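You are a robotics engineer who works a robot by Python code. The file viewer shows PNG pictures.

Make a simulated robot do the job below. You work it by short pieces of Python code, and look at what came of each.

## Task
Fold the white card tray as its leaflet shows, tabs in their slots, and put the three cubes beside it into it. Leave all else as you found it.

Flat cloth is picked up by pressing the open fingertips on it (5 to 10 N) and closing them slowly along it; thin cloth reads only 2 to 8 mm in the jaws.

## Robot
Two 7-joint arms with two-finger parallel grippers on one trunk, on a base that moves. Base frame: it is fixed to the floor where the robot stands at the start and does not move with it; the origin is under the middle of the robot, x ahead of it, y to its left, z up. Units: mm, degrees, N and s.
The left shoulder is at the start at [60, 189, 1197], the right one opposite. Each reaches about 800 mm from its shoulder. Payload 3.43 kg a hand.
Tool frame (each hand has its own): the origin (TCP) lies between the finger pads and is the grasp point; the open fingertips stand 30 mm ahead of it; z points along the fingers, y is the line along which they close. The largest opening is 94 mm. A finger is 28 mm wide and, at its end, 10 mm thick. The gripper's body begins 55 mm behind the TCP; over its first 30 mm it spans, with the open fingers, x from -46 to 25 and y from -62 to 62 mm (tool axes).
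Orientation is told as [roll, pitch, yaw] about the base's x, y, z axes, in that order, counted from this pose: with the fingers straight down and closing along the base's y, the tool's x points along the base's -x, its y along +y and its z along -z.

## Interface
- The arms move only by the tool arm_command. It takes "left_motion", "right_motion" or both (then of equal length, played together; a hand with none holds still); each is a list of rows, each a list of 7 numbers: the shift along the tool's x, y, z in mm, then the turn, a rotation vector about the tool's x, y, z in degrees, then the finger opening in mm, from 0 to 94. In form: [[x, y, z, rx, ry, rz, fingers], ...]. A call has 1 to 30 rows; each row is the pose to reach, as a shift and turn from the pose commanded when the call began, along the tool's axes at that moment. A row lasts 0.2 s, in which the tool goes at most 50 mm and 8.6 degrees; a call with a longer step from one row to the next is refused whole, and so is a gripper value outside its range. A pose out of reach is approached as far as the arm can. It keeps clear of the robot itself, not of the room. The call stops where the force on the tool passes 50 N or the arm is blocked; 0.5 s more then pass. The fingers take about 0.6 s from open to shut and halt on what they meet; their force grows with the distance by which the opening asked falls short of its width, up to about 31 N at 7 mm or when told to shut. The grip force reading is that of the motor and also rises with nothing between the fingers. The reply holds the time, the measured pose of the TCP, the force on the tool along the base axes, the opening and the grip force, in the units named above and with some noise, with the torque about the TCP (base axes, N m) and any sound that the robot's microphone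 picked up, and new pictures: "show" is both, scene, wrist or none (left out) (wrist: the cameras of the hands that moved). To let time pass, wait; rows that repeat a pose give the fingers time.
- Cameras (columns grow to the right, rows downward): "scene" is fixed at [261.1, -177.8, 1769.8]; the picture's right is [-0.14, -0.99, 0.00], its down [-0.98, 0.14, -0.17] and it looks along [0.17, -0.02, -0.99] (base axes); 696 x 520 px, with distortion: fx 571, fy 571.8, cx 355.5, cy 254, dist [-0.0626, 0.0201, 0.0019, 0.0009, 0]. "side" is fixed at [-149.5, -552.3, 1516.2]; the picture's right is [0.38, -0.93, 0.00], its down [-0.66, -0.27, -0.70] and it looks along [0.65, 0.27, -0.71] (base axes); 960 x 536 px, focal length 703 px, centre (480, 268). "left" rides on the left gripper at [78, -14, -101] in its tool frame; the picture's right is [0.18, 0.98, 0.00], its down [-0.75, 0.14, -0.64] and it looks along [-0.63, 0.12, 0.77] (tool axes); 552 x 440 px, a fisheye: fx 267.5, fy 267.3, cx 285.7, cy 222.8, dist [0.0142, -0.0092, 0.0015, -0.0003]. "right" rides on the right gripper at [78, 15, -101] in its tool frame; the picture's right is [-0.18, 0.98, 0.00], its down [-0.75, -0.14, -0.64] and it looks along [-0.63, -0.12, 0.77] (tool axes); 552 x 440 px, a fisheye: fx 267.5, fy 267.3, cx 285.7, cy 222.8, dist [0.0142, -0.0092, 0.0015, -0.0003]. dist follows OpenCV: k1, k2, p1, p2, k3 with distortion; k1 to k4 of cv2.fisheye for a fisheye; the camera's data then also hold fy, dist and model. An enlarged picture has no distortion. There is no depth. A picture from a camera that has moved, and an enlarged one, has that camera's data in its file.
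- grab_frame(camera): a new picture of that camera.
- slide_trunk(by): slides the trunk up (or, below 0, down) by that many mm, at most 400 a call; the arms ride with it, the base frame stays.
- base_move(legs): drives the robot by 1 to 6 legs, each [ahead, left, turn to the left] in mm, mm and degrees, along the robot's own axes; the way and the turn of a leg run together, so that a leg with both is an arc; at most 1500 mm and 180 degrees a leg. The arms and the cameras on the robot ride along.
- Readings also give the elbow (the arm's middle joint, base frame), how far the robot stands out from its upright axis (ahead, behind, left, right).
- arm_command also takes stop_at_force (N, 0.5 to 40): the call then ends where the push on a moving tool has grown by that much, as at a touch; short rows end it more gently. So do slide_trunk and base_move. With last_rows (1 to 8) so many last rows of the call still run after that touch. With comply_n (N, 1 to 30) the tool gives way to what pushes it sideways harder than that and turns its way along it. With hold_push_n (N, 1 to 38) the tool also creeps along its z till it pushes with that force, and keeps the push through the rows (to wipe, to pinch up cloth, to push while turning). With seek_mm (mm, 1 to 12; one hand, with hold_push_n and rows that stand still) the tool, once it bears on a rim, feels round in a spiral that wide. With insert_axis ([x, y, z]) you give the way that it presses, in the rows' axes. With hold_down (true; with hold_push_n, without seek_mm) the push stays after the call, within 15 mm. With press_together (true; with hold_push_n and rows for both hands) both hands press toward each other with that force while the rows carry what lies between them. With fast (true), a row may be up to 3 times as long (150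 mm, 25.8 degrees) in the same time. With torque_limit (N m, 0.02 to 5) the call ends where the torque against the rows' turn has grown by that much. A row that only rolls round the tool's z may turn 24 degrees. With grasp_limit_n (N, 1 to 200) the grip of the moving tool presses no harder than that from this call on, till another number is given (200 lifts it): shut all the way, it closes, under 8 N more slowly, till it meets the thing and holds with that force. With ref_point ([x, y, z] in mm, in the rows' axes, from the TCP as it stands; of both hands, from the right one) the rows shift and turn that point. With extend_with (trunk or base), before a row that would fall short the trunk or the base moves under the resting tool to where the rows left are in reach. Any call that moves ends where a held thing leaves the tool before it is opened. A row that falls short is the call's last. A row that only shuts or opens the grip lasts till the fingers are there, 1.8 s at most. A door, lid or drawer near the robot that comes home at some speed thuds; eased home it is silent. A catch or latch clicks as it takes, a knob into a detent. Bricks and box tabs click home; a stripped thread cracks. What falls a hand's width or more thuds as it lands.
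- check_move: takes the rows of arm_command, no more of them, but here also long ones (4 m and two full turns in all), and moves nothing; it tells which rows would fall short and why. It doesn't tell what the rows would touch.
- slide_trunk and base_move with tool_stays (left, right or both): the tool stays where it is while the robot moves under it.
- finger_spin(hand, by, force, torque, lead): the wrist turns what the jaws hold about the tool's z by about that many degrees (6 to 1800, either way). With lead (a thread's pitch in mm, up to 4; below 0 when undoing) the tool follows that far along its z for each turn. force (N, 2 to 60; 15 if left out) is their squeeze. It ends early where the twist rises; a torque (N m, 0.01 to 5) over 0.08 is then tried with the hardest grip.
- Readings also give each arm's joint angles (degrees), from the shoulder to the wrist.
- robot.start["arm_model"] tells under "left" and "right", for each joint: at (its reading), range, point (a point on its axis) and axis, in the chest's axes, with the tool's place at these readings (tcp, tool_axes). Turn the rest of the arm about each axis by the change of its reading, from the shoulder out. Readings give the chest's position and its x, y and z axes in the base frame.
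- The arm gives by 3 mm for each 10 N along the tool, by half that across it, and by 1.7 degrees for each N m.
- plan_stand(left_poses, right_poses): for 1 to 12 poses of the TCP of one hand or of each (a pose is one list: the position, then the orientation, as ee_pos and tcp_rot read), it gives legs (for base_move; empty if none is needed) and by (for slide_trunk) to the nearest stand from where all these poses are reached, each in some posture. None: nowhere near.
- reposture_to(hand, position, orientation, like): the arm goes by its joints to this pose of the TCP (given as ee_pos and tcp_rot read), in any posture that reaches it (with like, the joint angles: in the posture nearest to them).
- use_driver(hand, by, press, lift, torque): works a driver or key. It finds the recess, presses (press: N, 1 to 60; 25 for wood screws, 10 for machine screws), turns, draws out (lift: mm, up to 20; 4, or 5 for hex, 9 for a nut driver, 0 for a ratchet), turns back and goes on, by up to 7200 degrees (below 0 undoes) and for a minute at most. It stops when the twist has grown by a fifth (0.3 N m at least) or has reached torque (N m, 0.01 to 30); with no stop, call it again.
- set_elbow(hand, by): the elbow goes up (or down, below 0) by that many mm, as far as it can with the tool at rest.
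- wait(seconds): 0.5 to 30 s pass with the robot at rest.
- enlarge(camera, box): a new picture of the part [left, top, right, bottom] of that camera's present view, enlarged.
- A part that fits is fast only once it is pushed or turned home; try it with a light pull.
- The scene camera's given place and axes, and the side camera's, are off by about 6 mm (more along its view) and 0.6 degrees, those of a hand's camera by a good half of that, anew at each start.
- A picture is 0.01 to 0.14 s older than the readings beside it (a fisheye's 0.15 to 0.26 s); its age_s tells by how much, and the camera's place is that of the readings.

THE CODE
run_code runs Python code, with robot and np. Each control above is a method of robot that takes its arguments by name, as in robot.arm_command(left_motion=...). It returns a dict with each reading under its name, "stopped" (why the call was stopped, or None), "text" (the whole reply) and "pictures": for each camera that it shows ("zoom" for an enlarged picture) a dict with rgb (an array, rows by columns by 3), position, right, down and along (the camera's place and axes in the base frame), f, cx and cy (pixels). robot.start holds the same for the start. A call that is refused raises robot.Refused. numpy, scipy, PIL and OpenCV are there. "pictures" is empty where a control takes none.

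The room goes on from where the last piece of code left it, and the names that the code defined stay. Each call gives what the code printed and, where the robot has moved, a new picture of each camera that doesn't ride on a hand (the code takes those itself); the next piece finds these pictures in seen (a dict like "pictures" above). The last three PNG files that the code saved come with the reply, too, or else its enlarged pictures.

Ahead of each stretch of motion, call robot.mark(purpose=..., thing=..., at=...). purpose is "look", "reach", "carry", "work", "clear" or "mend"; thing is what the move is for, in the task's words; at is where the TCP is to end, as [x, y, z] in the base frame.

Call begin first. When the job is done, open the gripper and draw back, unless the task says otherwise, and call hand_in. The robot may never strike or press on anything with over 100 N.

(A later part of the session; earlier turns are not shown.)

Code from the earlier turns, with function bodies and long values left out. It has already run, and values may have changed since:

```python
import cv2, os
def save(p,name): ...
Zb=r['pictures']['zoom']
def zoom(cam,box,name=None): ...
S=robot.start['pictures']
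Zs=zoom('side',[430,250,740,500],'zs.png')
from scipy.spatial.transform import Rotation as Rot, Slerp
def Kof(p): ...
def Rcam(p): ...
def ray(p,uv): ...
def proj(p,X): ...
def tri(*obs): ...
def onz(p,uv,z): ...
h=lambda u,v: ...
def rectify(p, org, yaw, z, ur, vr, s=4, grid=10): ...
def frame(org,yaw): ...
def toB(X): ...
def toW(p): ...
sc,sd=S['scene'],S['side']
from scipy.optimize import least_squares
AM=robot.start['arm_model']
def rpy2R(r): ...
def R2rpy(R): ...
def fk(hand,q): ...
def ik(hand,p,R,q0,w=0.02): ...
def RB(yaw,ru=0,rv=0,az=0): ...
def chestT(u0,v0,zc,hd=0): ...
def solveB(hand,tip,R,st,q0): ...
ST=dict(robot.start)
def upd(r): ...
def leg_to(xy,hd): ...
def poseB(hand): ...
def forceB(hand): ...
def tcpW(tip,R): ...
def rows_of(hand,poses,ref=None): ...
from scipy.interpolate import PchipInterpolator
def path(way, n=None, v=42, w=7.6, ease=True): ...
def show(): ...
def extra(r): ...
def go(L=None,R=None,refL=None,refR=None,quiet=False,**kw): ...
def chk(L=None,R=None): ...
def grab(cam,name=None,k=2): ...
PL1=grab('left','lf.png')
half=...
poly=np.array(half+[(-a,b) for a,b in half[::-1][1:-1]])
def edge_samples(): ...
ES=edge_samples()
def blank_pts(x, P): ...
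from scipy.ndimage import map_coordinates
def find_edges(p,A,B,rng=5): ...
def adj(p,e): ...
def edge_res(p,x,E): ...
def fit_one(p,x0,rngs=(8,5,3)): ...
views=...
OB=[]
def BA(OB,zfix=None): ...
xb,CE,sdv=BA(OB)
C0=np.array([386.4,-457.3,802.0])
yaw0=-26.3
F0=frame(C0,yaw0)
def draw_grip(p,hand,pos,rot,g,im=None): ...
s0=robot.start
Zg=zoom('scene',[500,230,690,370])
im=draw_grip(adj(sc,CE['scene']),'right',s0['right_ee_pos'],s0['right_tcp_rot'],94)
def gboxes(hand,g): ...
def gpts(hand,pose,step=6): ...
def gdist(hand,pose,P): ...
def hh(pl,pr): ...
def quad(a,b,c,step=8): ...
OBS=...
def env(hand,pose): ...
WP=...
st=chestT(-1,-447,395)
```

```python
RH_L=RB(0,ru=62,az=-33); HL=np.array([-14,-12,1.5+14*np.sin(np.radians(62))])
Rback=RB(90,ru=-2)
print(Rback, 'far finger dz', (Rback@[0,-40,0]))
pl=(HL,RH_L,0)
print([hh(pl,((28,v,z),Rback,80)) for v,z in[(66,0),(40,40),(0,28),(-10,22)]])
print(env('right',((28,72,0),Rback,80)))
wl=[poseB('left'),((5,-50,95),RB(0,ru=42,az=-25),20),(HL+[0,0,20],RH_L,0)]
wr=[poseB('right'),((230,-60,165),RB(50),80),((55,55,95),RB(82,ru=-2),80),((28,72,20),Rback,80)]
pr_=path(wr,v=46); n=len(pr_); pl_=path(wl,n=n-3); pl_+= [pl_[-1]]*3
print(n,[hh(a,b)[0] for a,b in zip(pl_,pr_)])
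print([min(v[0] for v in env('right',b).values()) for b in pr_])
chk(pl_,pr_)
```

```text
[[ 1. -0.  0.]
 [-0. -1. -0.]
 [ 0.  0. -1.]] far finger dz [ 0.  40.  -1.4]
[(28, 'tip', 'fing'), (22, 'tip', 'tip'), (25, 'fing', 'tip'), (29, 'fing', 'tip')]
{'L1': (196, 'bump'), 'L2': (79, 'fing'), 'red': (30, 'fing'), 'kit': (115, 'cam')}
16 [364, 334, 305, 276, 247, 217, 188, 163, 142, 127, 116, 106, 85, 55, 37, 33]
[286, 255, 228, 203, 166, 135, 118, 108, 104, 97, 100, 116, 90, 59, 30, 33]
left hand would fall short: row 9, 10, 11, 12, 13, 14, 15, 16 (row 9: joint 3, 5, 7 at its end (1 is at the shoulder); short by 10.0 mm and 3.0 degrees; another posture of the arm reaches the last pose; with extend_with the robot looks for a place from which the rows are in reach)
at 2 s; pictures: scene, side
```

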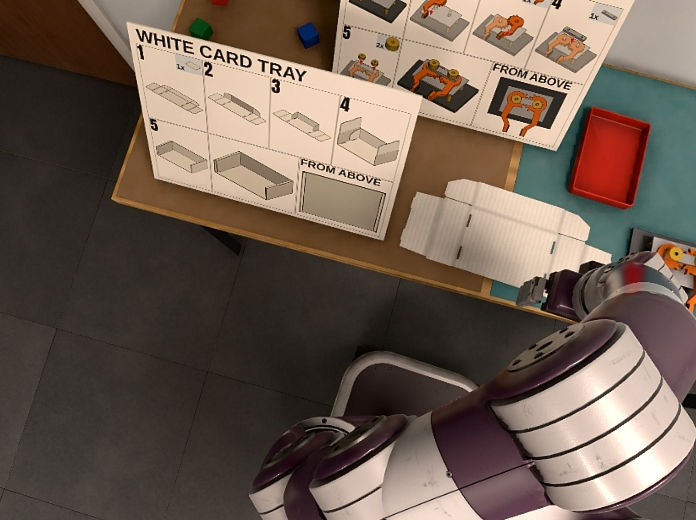

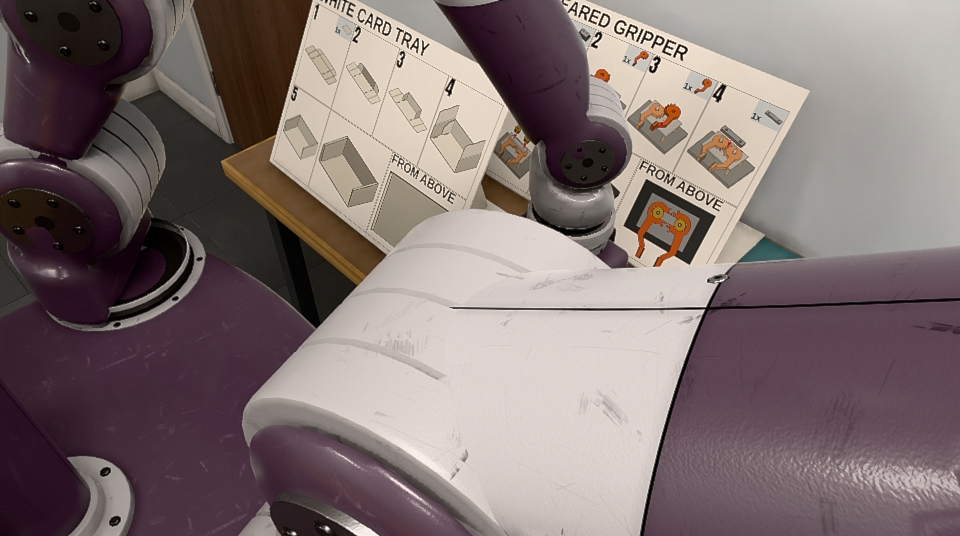

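```python
def shoulderB(hand):
    A=np.array(ST['chest axes']).T; return toB(np.array(ST['chest position'])+A@np.array(AM[hand]['point'][1]))
def stB(): return toB(ST['chest position']),F0.T@np.array(ST['chest axes']).T
def azof(hand,tip):
    s=shoulderB(hand); return -np.degrees(np.arctan2(tip[0]-s[0],tip[1]-s[1]))
def Rin(hand,tip,tilt,yaw,daz=0):
    az=azof(hand,tip)+daz; return RB(yaw-az,ru=tilt,az=az)
def ease(n):
    wt=np.ones(n)
    if n>2: wt[0]=wt[-1]=.5
    return np.cumsum(wt)/wt.sum()
def inpath(hand,keys,n,Rend=None):
    # keys: (s,u,v,z,tilt,yaw,daz,g)
    K=np.array(keys,float); f=PchipInterpolator(K[:,0],K[:,1:]); out=[]
    t0,Ra,_=poseB(hand); k=K[0,1:]; d0=Rot.from_matrix(Ra@Rin(hand,k[:3],k[3],k[4],k[5]).T).as_rotvec()
    k=K[-1,1:]; d1=np.zeros(3) if Rend is None else Rot.from_matrix(Rend@Rin(hand,k[:3],k[3],k[4],k[5]).T).as_rotvec()
    for s in ease(n):
        k=f(s); R=Rin(hand,k[:3],k[3],k[4],k[5])
        R=Rot.from_rotvec(d0*max(0,1-s/.15)+d1*max(0,(s-.8)/.2)).as_matrix()@R
        out.append((k[:3],R,float(k[6])))
    return out
def steps(hand,P):
    P=[poseB(hand)]+list(P)
    return round(max(np.linalg.norm((np.array(b[0])-30*b[1][:,2])-(np.array(a[0])-30*a[1][:,2])) for a,b in zip(P,P[1:])),1),round(max(np.degrees(Rot.from_matrix(a[1].T@b[1]).magnitude()) for a,b in zip(P,P[1:])),1)
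print(shoulderB('left'),shoulderB('right'),azof('left',HL))
t0=poseB('left')[0]
pl_=inpath('left',[(0,*t0,0,0,0,94),(.55,12,-50,105,34,-18,0,30),(1,*(HL+[0,0,20]),62,-33,-33-azof('left',HL),0)],13); pl_+=[pl_[-1]]*3
print(steps('left',pl_),steps('right',pr_)); chk(pl_,pr_)
```

```text
[-188.2 -389.9  395.4] [ 189.5 -388.3  395. ] -24.74984364457616
(np.float64(17.6), np.float64(6.0)) (np.float64(45.2), np.float64(6.8))
every row is in reach
at 2 s; pictures: scene, side
```

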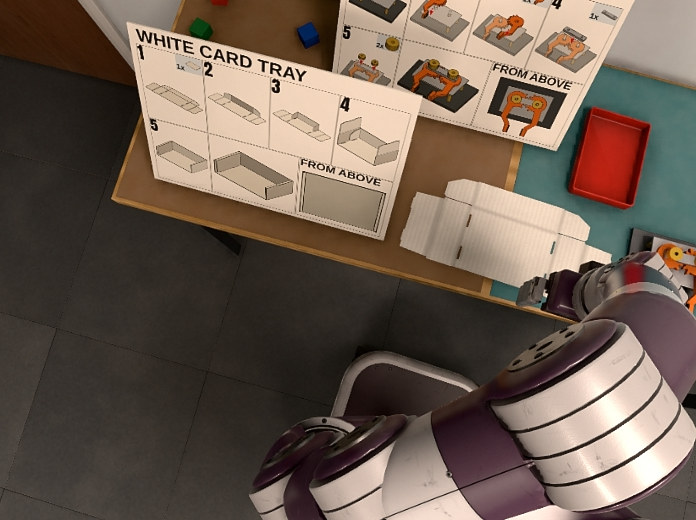

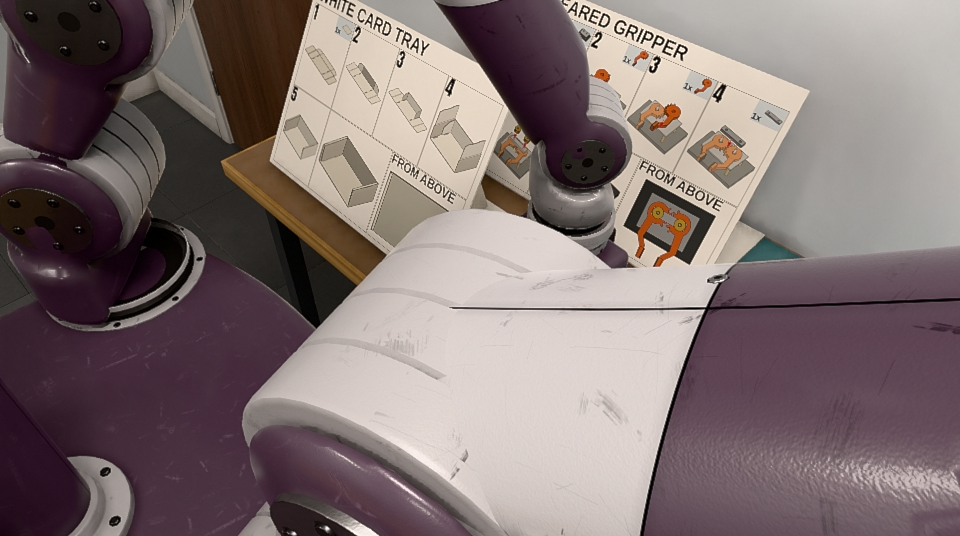

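```python
robot.mark(purpose='reach',thing='white card tray',at=tcpW(*pr_[-1][:2]))
r=go(pl_,pr_)
PL2=grab('left','lf.png'); PR2=grab('right','r.png')
```

```text
t 6.8 stopped: None ["left joints allow a turn about the tool's z of: [160.0, -180.0]", "right joints allow a turn about the tool's z of: [240.0, -100.0]"]
left tip [-15.79, -12.66, 34.36] z [0.478, 0.743, -0.468] y [-0.842, 0.54, -0.002] g 0.0 gf 24.3 F [-0.4  1.3 -0.3] q [-17.0, 54.8, 50.9, 95.0, -14.3, -82.3, -5.6] elb [-108.7 -129.8  411.1]
right tip [26.6, 70.88, 20.22] z [0.003, -0.033, -0.999] y [-0.0, -0.999, 0.033] g 80.1 gf 0.0 F [-0.3 -0.  -0.5] q [-19.1, 63.1, 19.5, 60.6, 0.6, 38.5, -71.1] elb [  86.6 -102.5  451.6]
at 7 s; pictures: scene, side, lf.png, r.png
```

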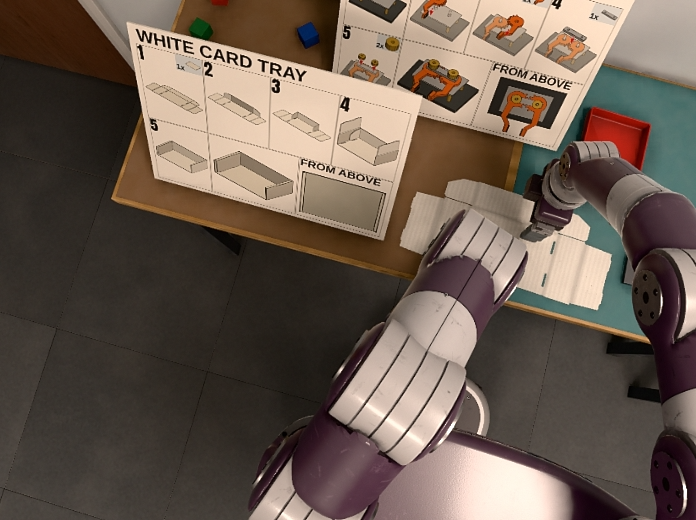

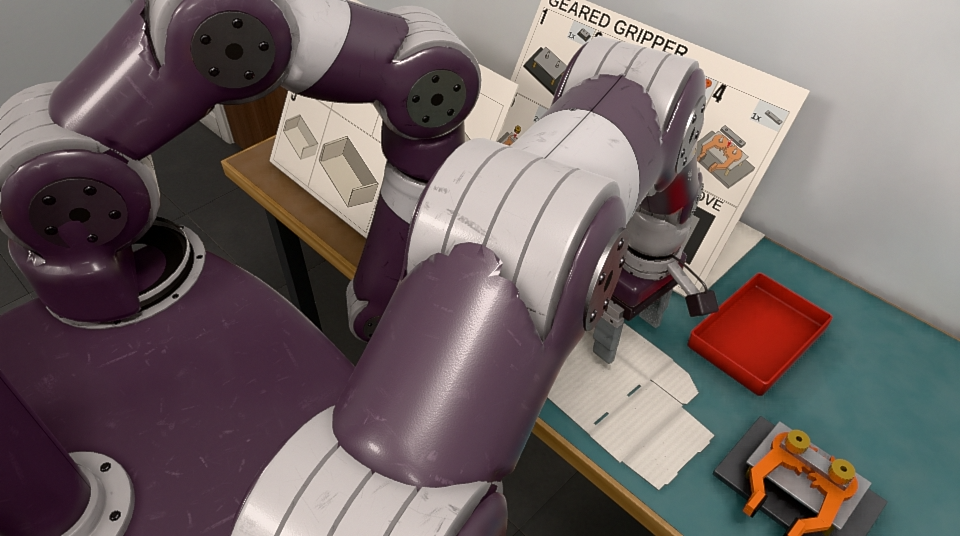

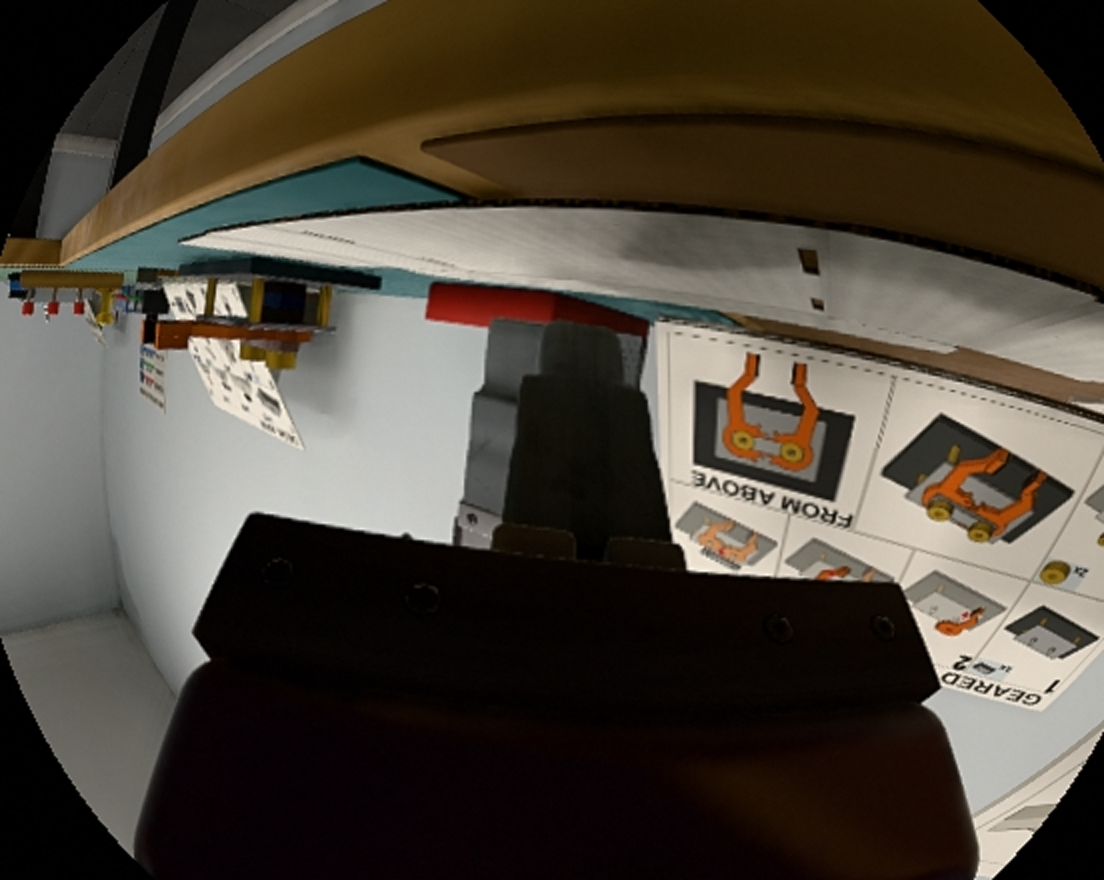

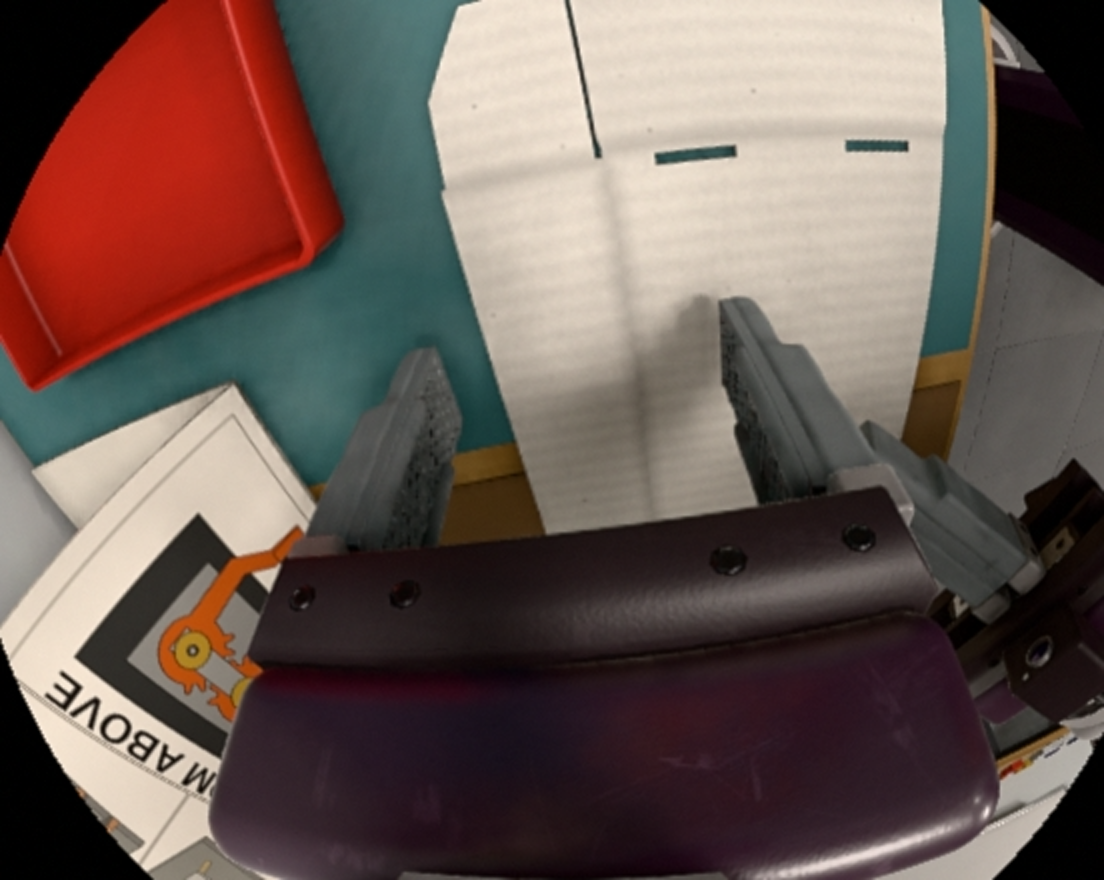

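```python
x,E,m=fit_one(PR2,xb,(8,5,3)); print(np.round(x,2).tolist(),len(E),m); OB.append(('right',PR2,E))
xb,CE,sdv=BA(OB); print(np.round(xb,3).tolist(),np.round(sdv,3).tolist()); print({k:np.round(v,2).tolist() for k,v in CE.items()}); print(toB(xb[:3]))
def zs(cam,box,name,k=2,flip=False):
    p=zoom(cam,box); im=cv2.resize(p['rgb'],None,fx=k,fy=k,interpolation=cv2.INTER_CUBIC)
    save(im[::-1,::-1].copy() if flip else im,name); return p
_=zs('left',[160,50,280,146],'a.png',flip=True)
_=zs('left',[350,70,500,190],'b.png',flip=True)
```

```text
Traceback (most recent call last):
  File "code17", line 2, in <module>
    x,E,m=fit_one(PR2,xb,(8,5,3)); print(np.round(x,2).tolist(),len(E),m); OB.append(('right',PR2,E))
          ~~~~~~~^^^^^^^^^^^^^^^^
  File "code11", line 43, in fit_one
    s=least_squares(lambda y:edge_res(p,np.r_[y,x[4]],E),x[:4],loss='soft_l1',f_scale=.5); x[:4]=s.x
  File "code11", line 43, in <lambda>
    s=least_squares(lambda y:edge_res(p,np.r_[y,x[4]],E),x[:4],loss='soft_l1',f_scale=.5); x[:4]=s.x
                             ~~~~~~~~^^^^^^^^^^^^^^^^^^^
  File "code11", line 36, in edge_res
    i=E[:,0].astype(int); P=ES[i,:2]; T=np.c_[-ES[i,3],ES[i,2]]
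      ~^^^^^
IndexError: too many indices for array: array is 1-dimensional, but 2 were indexed
at 7 s; pictures: none, as the robot has not moved
```

```python
save(rectify(adj(PR2,CE['right']),C0,yaw0,803.4,(-100,200),(-100,130),s=3.5),'rect.png')
def zs(cam,box,name,k=2,flip=False):
    p=zoom(cam,box); im=cv2.resize(p['rgb'],None,fx=k,fy=k,interpolation=cv2.INTER_CUBIC)
    save(im[::-1,::-1].copy() if flip else im,name); return p
_=zs('left',[160,50,280,146],'a.png',flip=True)
_=zs('left',[350,70,500,190],'b.png',flip=True)
print(xb, toB(PR2['position']))
```

```text
[ 386.4 -457.3  803.4  -26.3    1. ] [103.3  60.7 154.1]
at 7 s; pictures: rect.png, a.png, b.png
```

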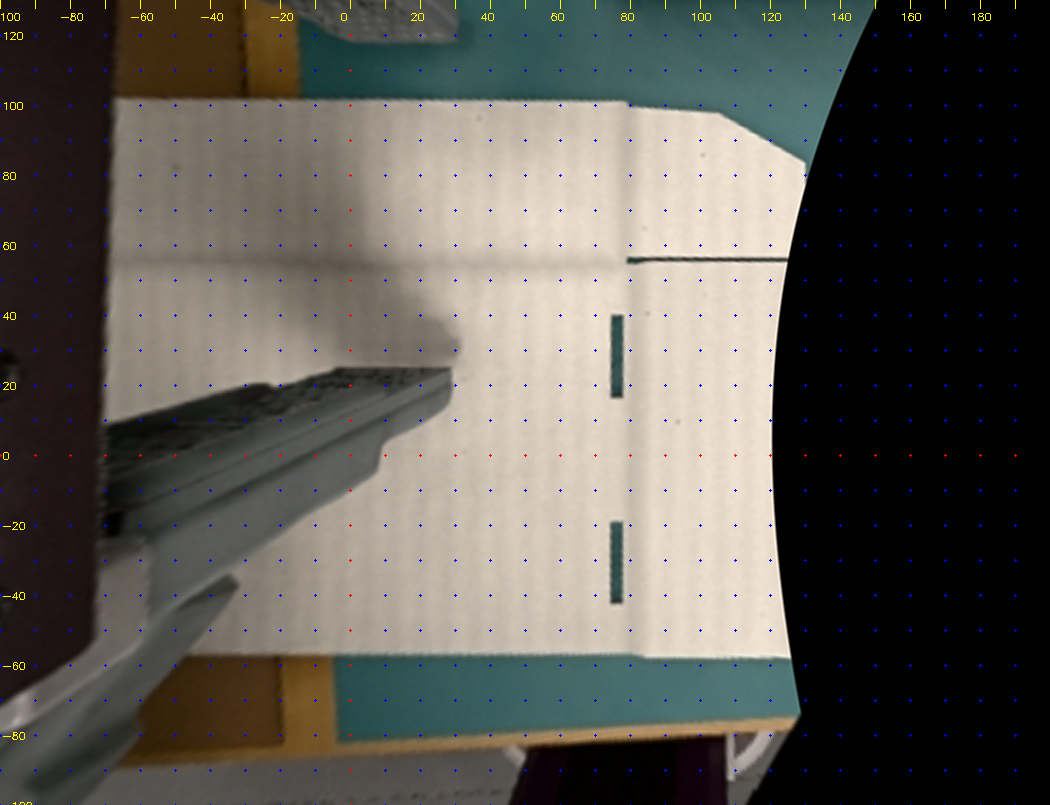

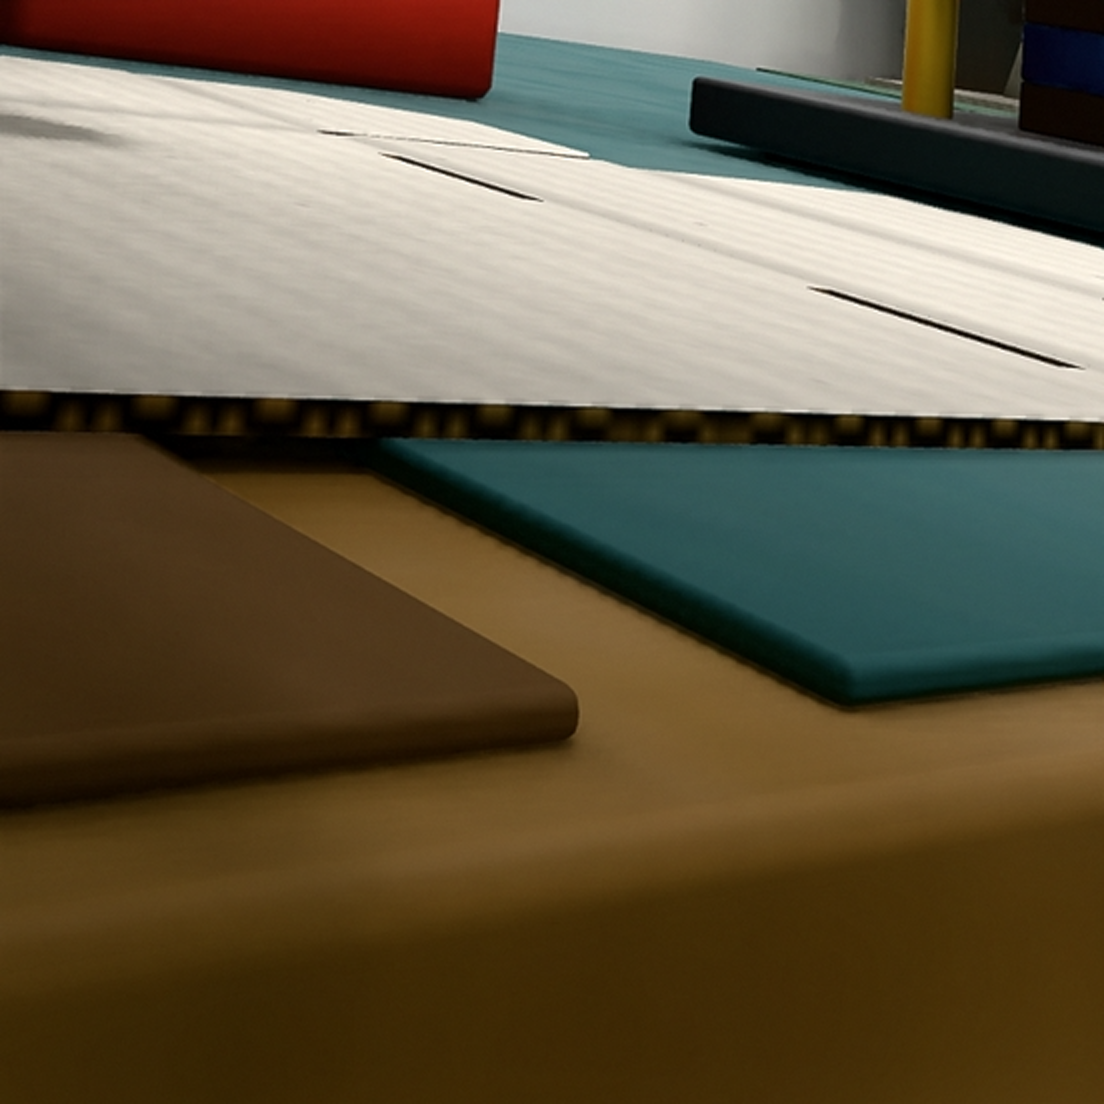

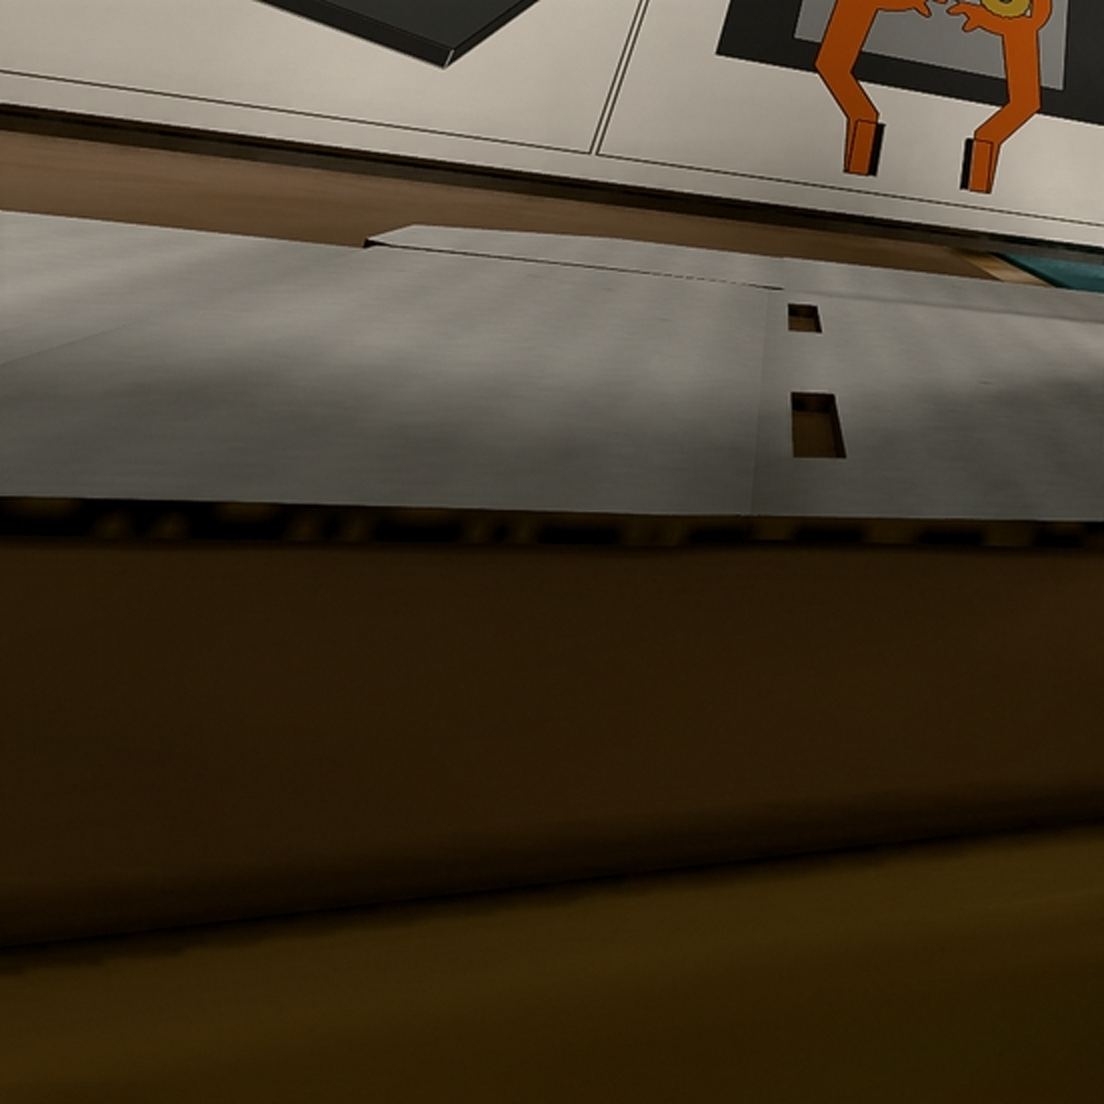

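```python
def extra(r):
    return [l for l in r['text'].split('\n') if not l.startswith(('left_','right_','chest','stands','robot x','trunk travel','time_s','left joints','right joints'))]
robot.mark(purpose='reach',thing='white card tray floor',at=tcpW(HL,RH_L))
zz=[29,22,18.5]+list(np.arange(17.3,8,-1.0))
r=go(L=[((HL[0],HL[1],z),RH_L,0) for z in zz],stop_at_force=4)
```

```text
t 9.5 stopped: stopped in row 10 (left hand): the force on the tool changed by as much as was asked; the commanded pose now lies on the row's line, as far along as the tool got ["stopped in row 10 (left hand): the force on the tool changed by as much as was asked; the commanded pose now lies on the row's line, as far along as the tool got"]
left tip [-12.34, -10.81, 13.66] z [0.488, 0.739, -0.465] y [-0.835, 0.55, -0.003] g 0.0 gf 23.9 F [-0.7 -0.2  0.1] q [-17.1, 59.2, 50.5, 90.7, -14.7, -81.9, -5.6] elb [-108.6 -128.2  386.9]
right tip [26.6, 71.11, 20.12] z [0.003, -0.033, -0.999] y [-0.0, -0.999, 0.033] g 80.1 gf 0.0 F [-0.3  0.2  0.4] q [-19.1, 63.1, 19.5, 60.6, 0.6, 38.5, -71.1] elb [  86.6 -102.5  451.6]
at 9 s; pictures: scene, side
```

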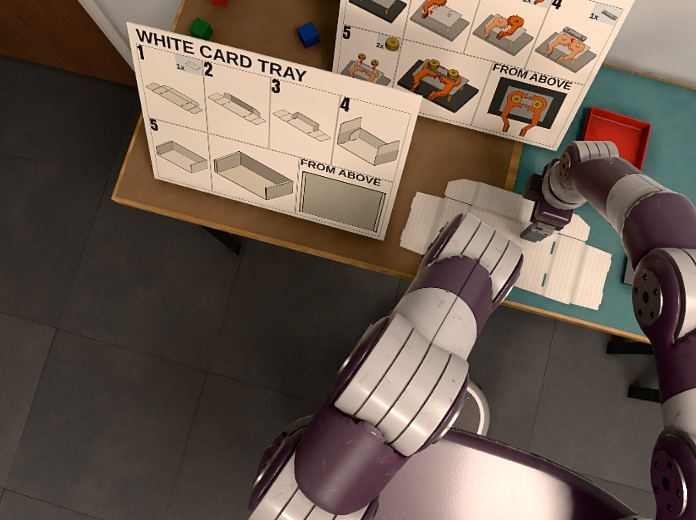

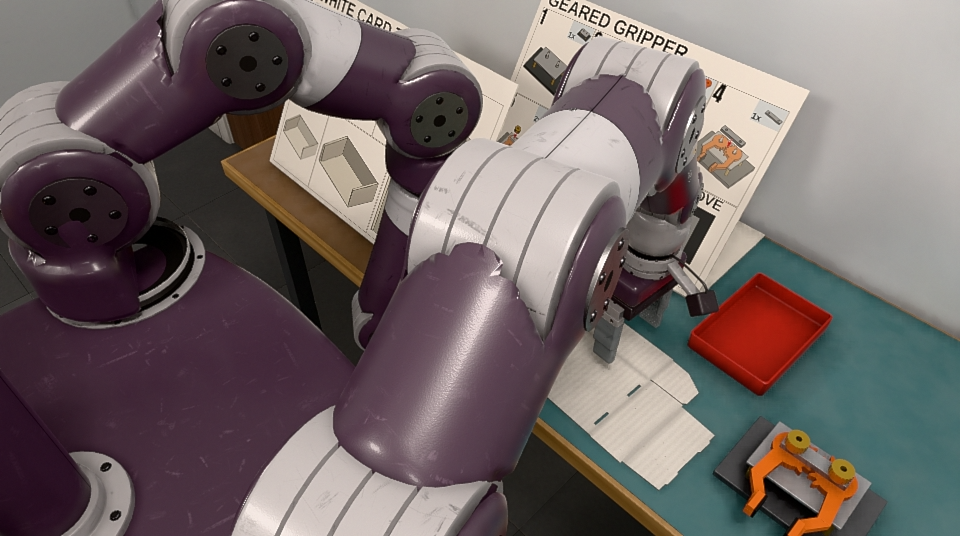

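```python
def hold(hand,N=18,n=4):
    t,R,g=poseB(hand); ax=(R.T@[0,0,-1.]).tolist()
    r=upd(robot.arm_command(**{hand+'_motion':[[0,0,0,0,0,0,0]]*n},hold_push_n=N,insert_axis=ax,hold_down=True))
    print(r['time_s'],r['stopped'],extra(r)); show(); return r
robot.mark(purpose='work',thing='white card tray floor (hold down)',at=tcpW(HL,RH_L))
try: r=hold('left')
except robot.Refused as e: print('refused',e)
print(r['text'])
```

```text
10.4 None []
left tip [-13.45, -9.9, 14.71] z [0.491, 0.748, -0.446] y [-0.836, 0.549, 0.0] g 0.0 gf 23.9 F [-0.1  1.3 19.4] q [-16.9, 60.3, 50.5, 89.5, -14.9, -83.1, -5.8] elb [-112.  -130.7  385. ]
right tip [26.55, 70.58, 20.41] z [0.003, -0.031, -1.0] y [-0.0, -1.0, 0.031] g 80.1 gf 0.1 F [-0.6 -0.4 -0.5] q [-19.1, 63.4, 19.4, 60.3, 0.6, 38.7, -71.2] elb [  89.8 -103.3  450.9]
time_s: 10.4
left_ee_pos: [369.9, -417.7, 830.1]
left_tcp_rot: [0.0, -63.5, -59.6]
left_wrist_force: [1.2, -0.5, 19.4]
left_mean force: [-0.18, 0.02, 13.3]
left_still pressing with: 18
left_torque: [-0.36, -0.22, -0.02]
left_grip_width: 0.0
left_grasp_force: 23.9
left_joint angles: [-16.9, 60.3, 50.5, 89.5, -14.9, -83.1, -5.8]
left_elbow: [318.8, -299.0, 1187.0]
right_ee_pos: [438.8, -512.7, 852.4]
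right_tcp_rot: [1.8, 0.2, 63.7]
right_wrist_force: [-0.1, 0.7, -0.5]
right_mean force: [0.19, 0.28, -0.19]
right_torque: [0.0, 0.0, -0.01]
right_grip_width: 80.1
right_grasp_force: 0.1
right_joint angles: [-19.1, 63.4, 19.4, 60.3, 0.6, 38.7, -71.2]
right_elbow: [254.0, -492.0, 1252.9]
left joints allow a turn about the tool's z of: [160.0, -180.0]
trunk travel left (down, up): [-769.0, 221.0]
robot x, y, heading: [-12.6, -260.3, -26.1]
stands out: [579.0, 251.0, 271.0, 272.0]
chest position: [-14.6, -258.0, 1195.9]
chest axes: [[0.8984, -0.4393, -0.0007], [0.4393, 0.8984, -0.0001], [0.0007, -0.0002, 1.0]]
at 10 s; pictures: scene, side
```

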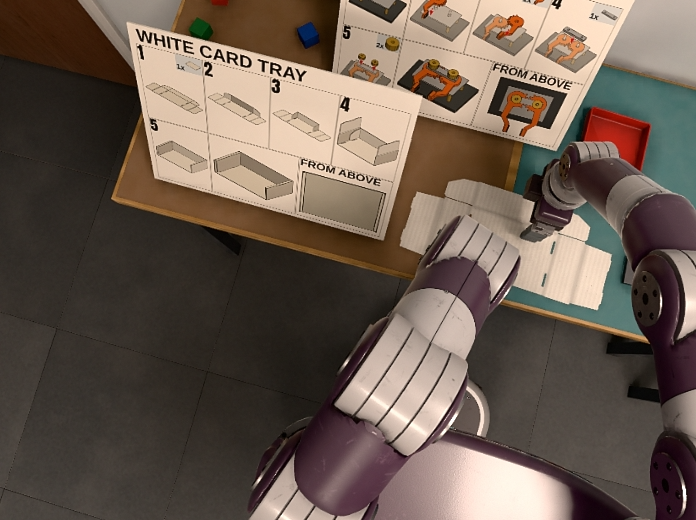

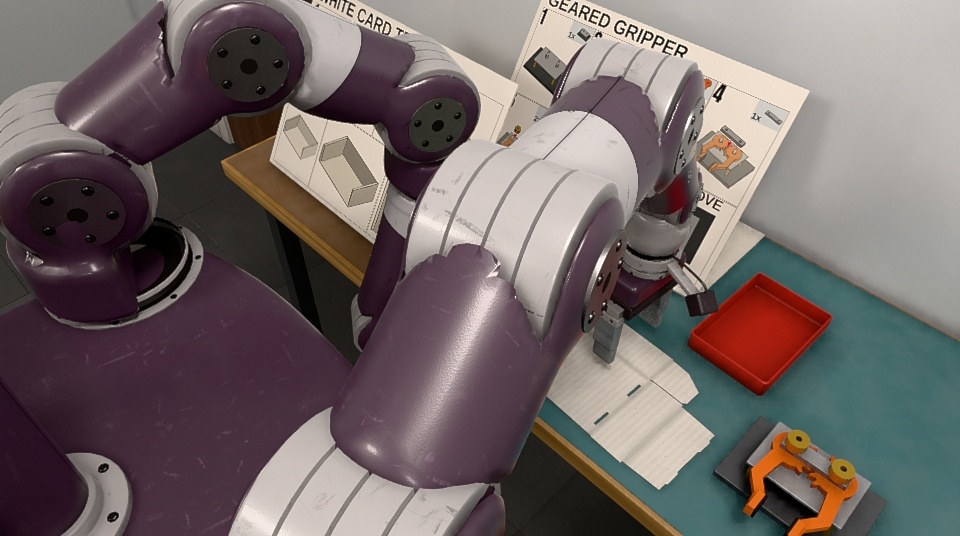

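```python
robot.mark(purpose='reach',thing='back wall of the tray',at=tcpW((28,67,1),Rback))
P=[((28,70,15),Rback,80),((28,68,9),Rback,80),((28,67,5.5),Rback,80)]+[((28,67,z),Rback,80) for z in np.arange(4.5,-4,-1.0)]
r=go(R=P,stop_at_force=2.5)
PR3=grab('right','r.png'); _=zs('right',[170,130,290,250],'a.png'); _=zs('left',[220,110,350,214],'b.png',flip=True)
```

```text
t 12.9 stopped: stopped in row 10 (right hand): the force on the tool changed by as much as was asked; the commanded pose now lies on the row's line, as far along as the tool got ["stopped in row 10 (right hand): the force on the tool changed by as much as was asked; the commanded pose now lies on the row's line, as far along as the tool got"]
left tip [-13.36, -10.24, 14.61] z [0.493, 0.747, -0.446] y [-0.835, 0.55, -0.001] g 0.0 gf 24.4 F [ 0.3  0.4 17.8] q [-16.9, 60.3, 50.6, 89.5, -15.0, -83.1, -5.8] elb [-112.  -130.7  385. ]
right tip [27.7, 67.8, 2.41] z [0.003, -0.031, -1.0] y [-0.0, -1.0, 0.031] g 80.1 gf 0.1 F [ 0.3 -0.1 -0.5] q [-19.0, 65.8, 19.8, 59.2, 0.7, 37.0, -71.3] elb [  87.1 -102.4  436.6]
at 13 s; pictures: scene, side, r.png, a.png, b.png
```

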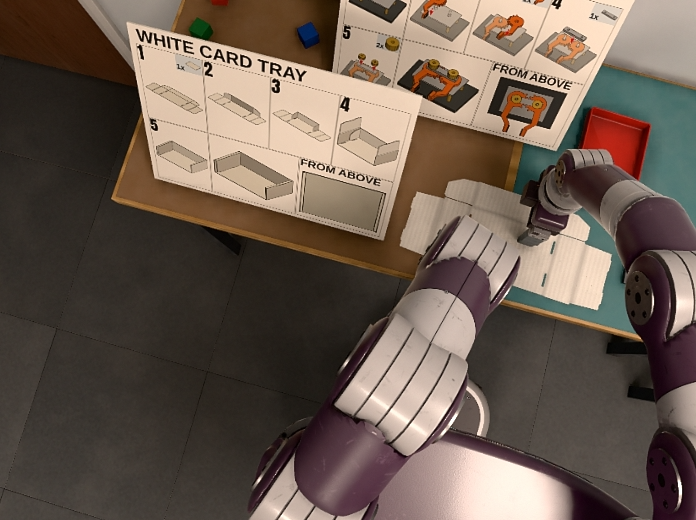

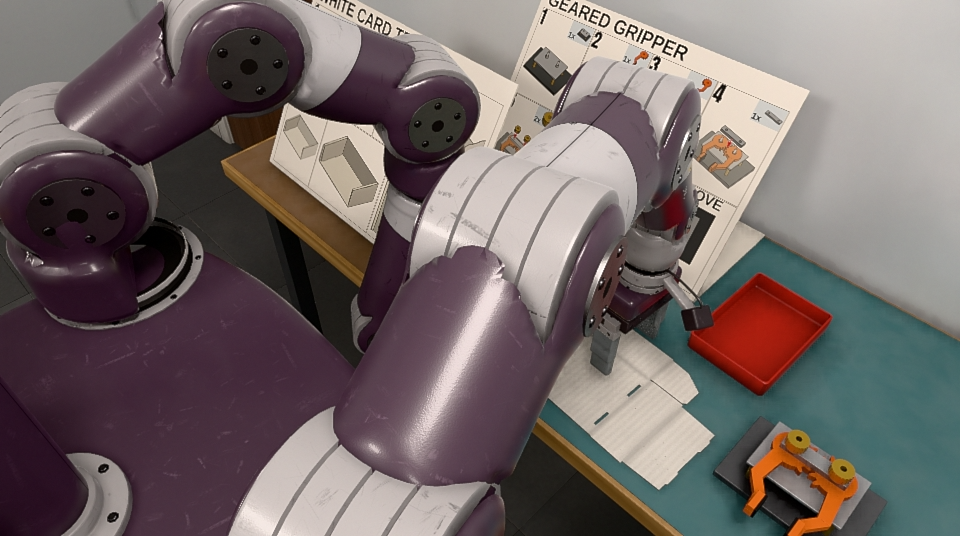

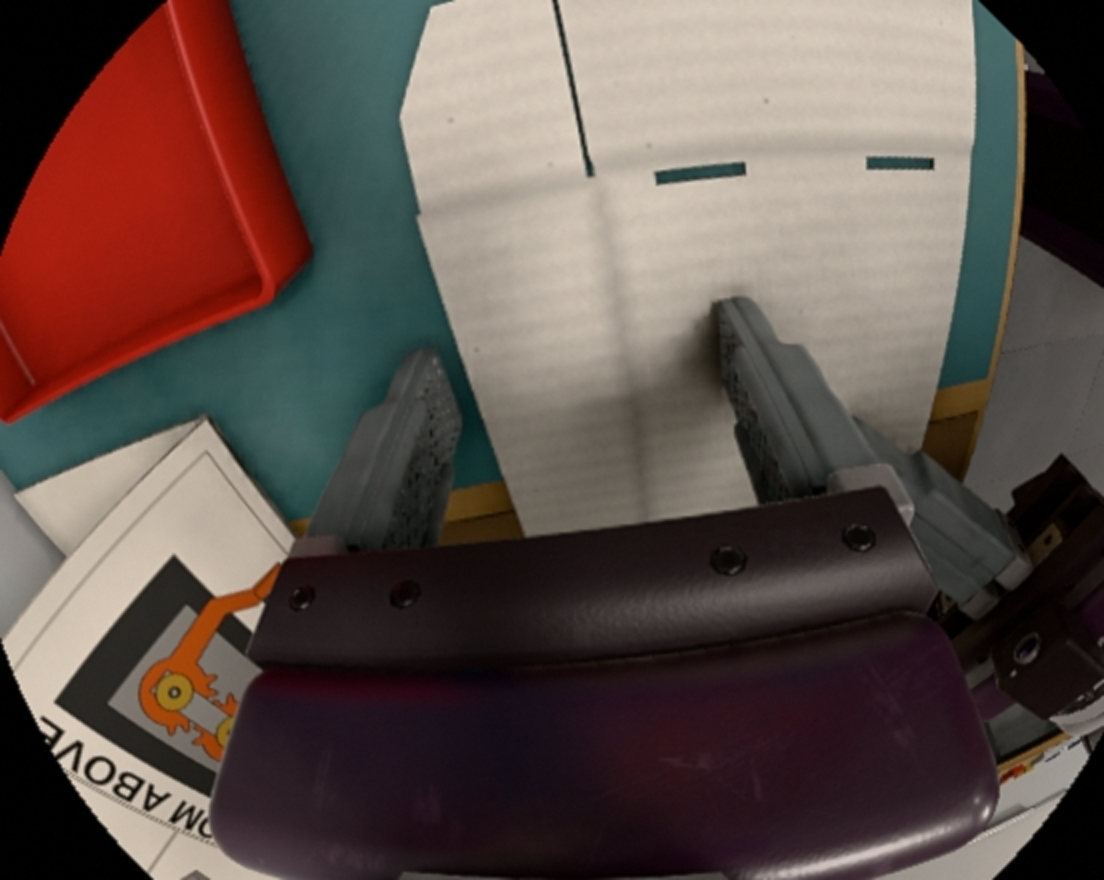

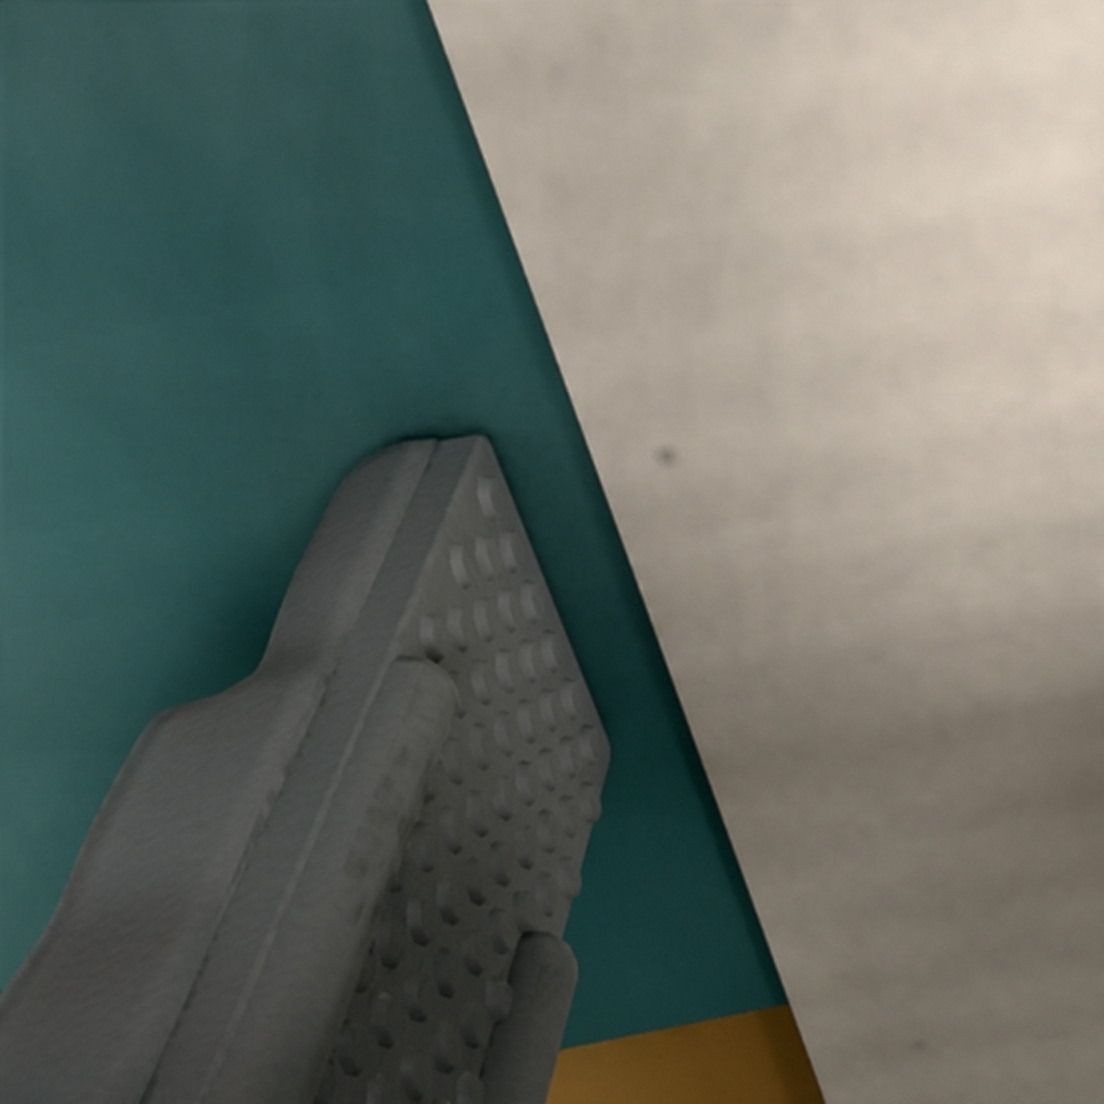

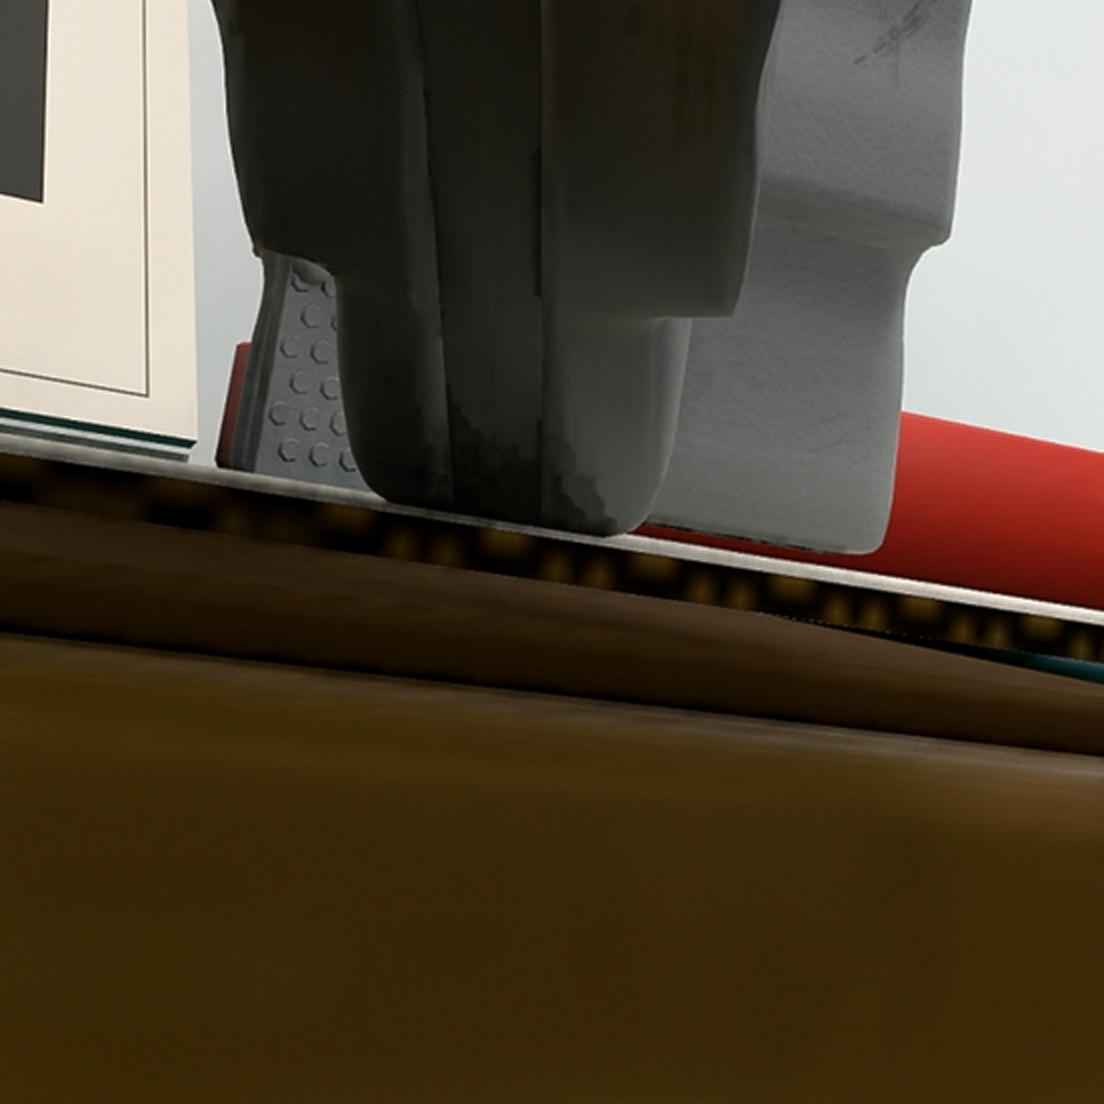

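```python
def rel(hand,D,g,quiet=False,**kw):
    R=poseB(hand)[1]; G=g if hasattr(g,'__len__') else [g]*len(D)
    rows=[[float(x) for x in np.r_[R.T@np.array(d,float),0,0,0,gg]] for d,gg in zip(D,G)]
    r=upd(robot.arm_command(**{hand+'_motion':rows},**kw))
    t=poseB(hand)[0]; mf=r.get(hand+'_mean force')
    if not quiet: print('t',r['time_s'],hand,'tip',np.round(t,1),'g',ST[hand+'_grip_width'],'F',forceB(hand),'mean',None if mf is None else np.round(np.array(mf)@F0,2).tolist(),'T',np.round(np.array(ST[hand+'_torque'])@F0,2).tolist(),'other F',forceB('left' if hand=='right' else 'right'),extra(r))
    return r
robot.mark(purpose='work',thing='back wall of the tray (fold up)',at=tcpW((28,0,25),Rback))
r=rel('right',[(0,-2.5,-.2),(0,-5,-.3),(0,-6.6,-.3)],80)
_=zs('right',[170,130,290,250],'a.png',k=1.5)
```

```text
t 13.8 right tip [28.  61.9  1.9] g 80.2 F [1.3 1.4 2.3] mean None T [0.14, -0.03, -0.03] other F [ 0.3 -0.3 19.1] []
at 14 s; pictures: scene, side, a.png
```

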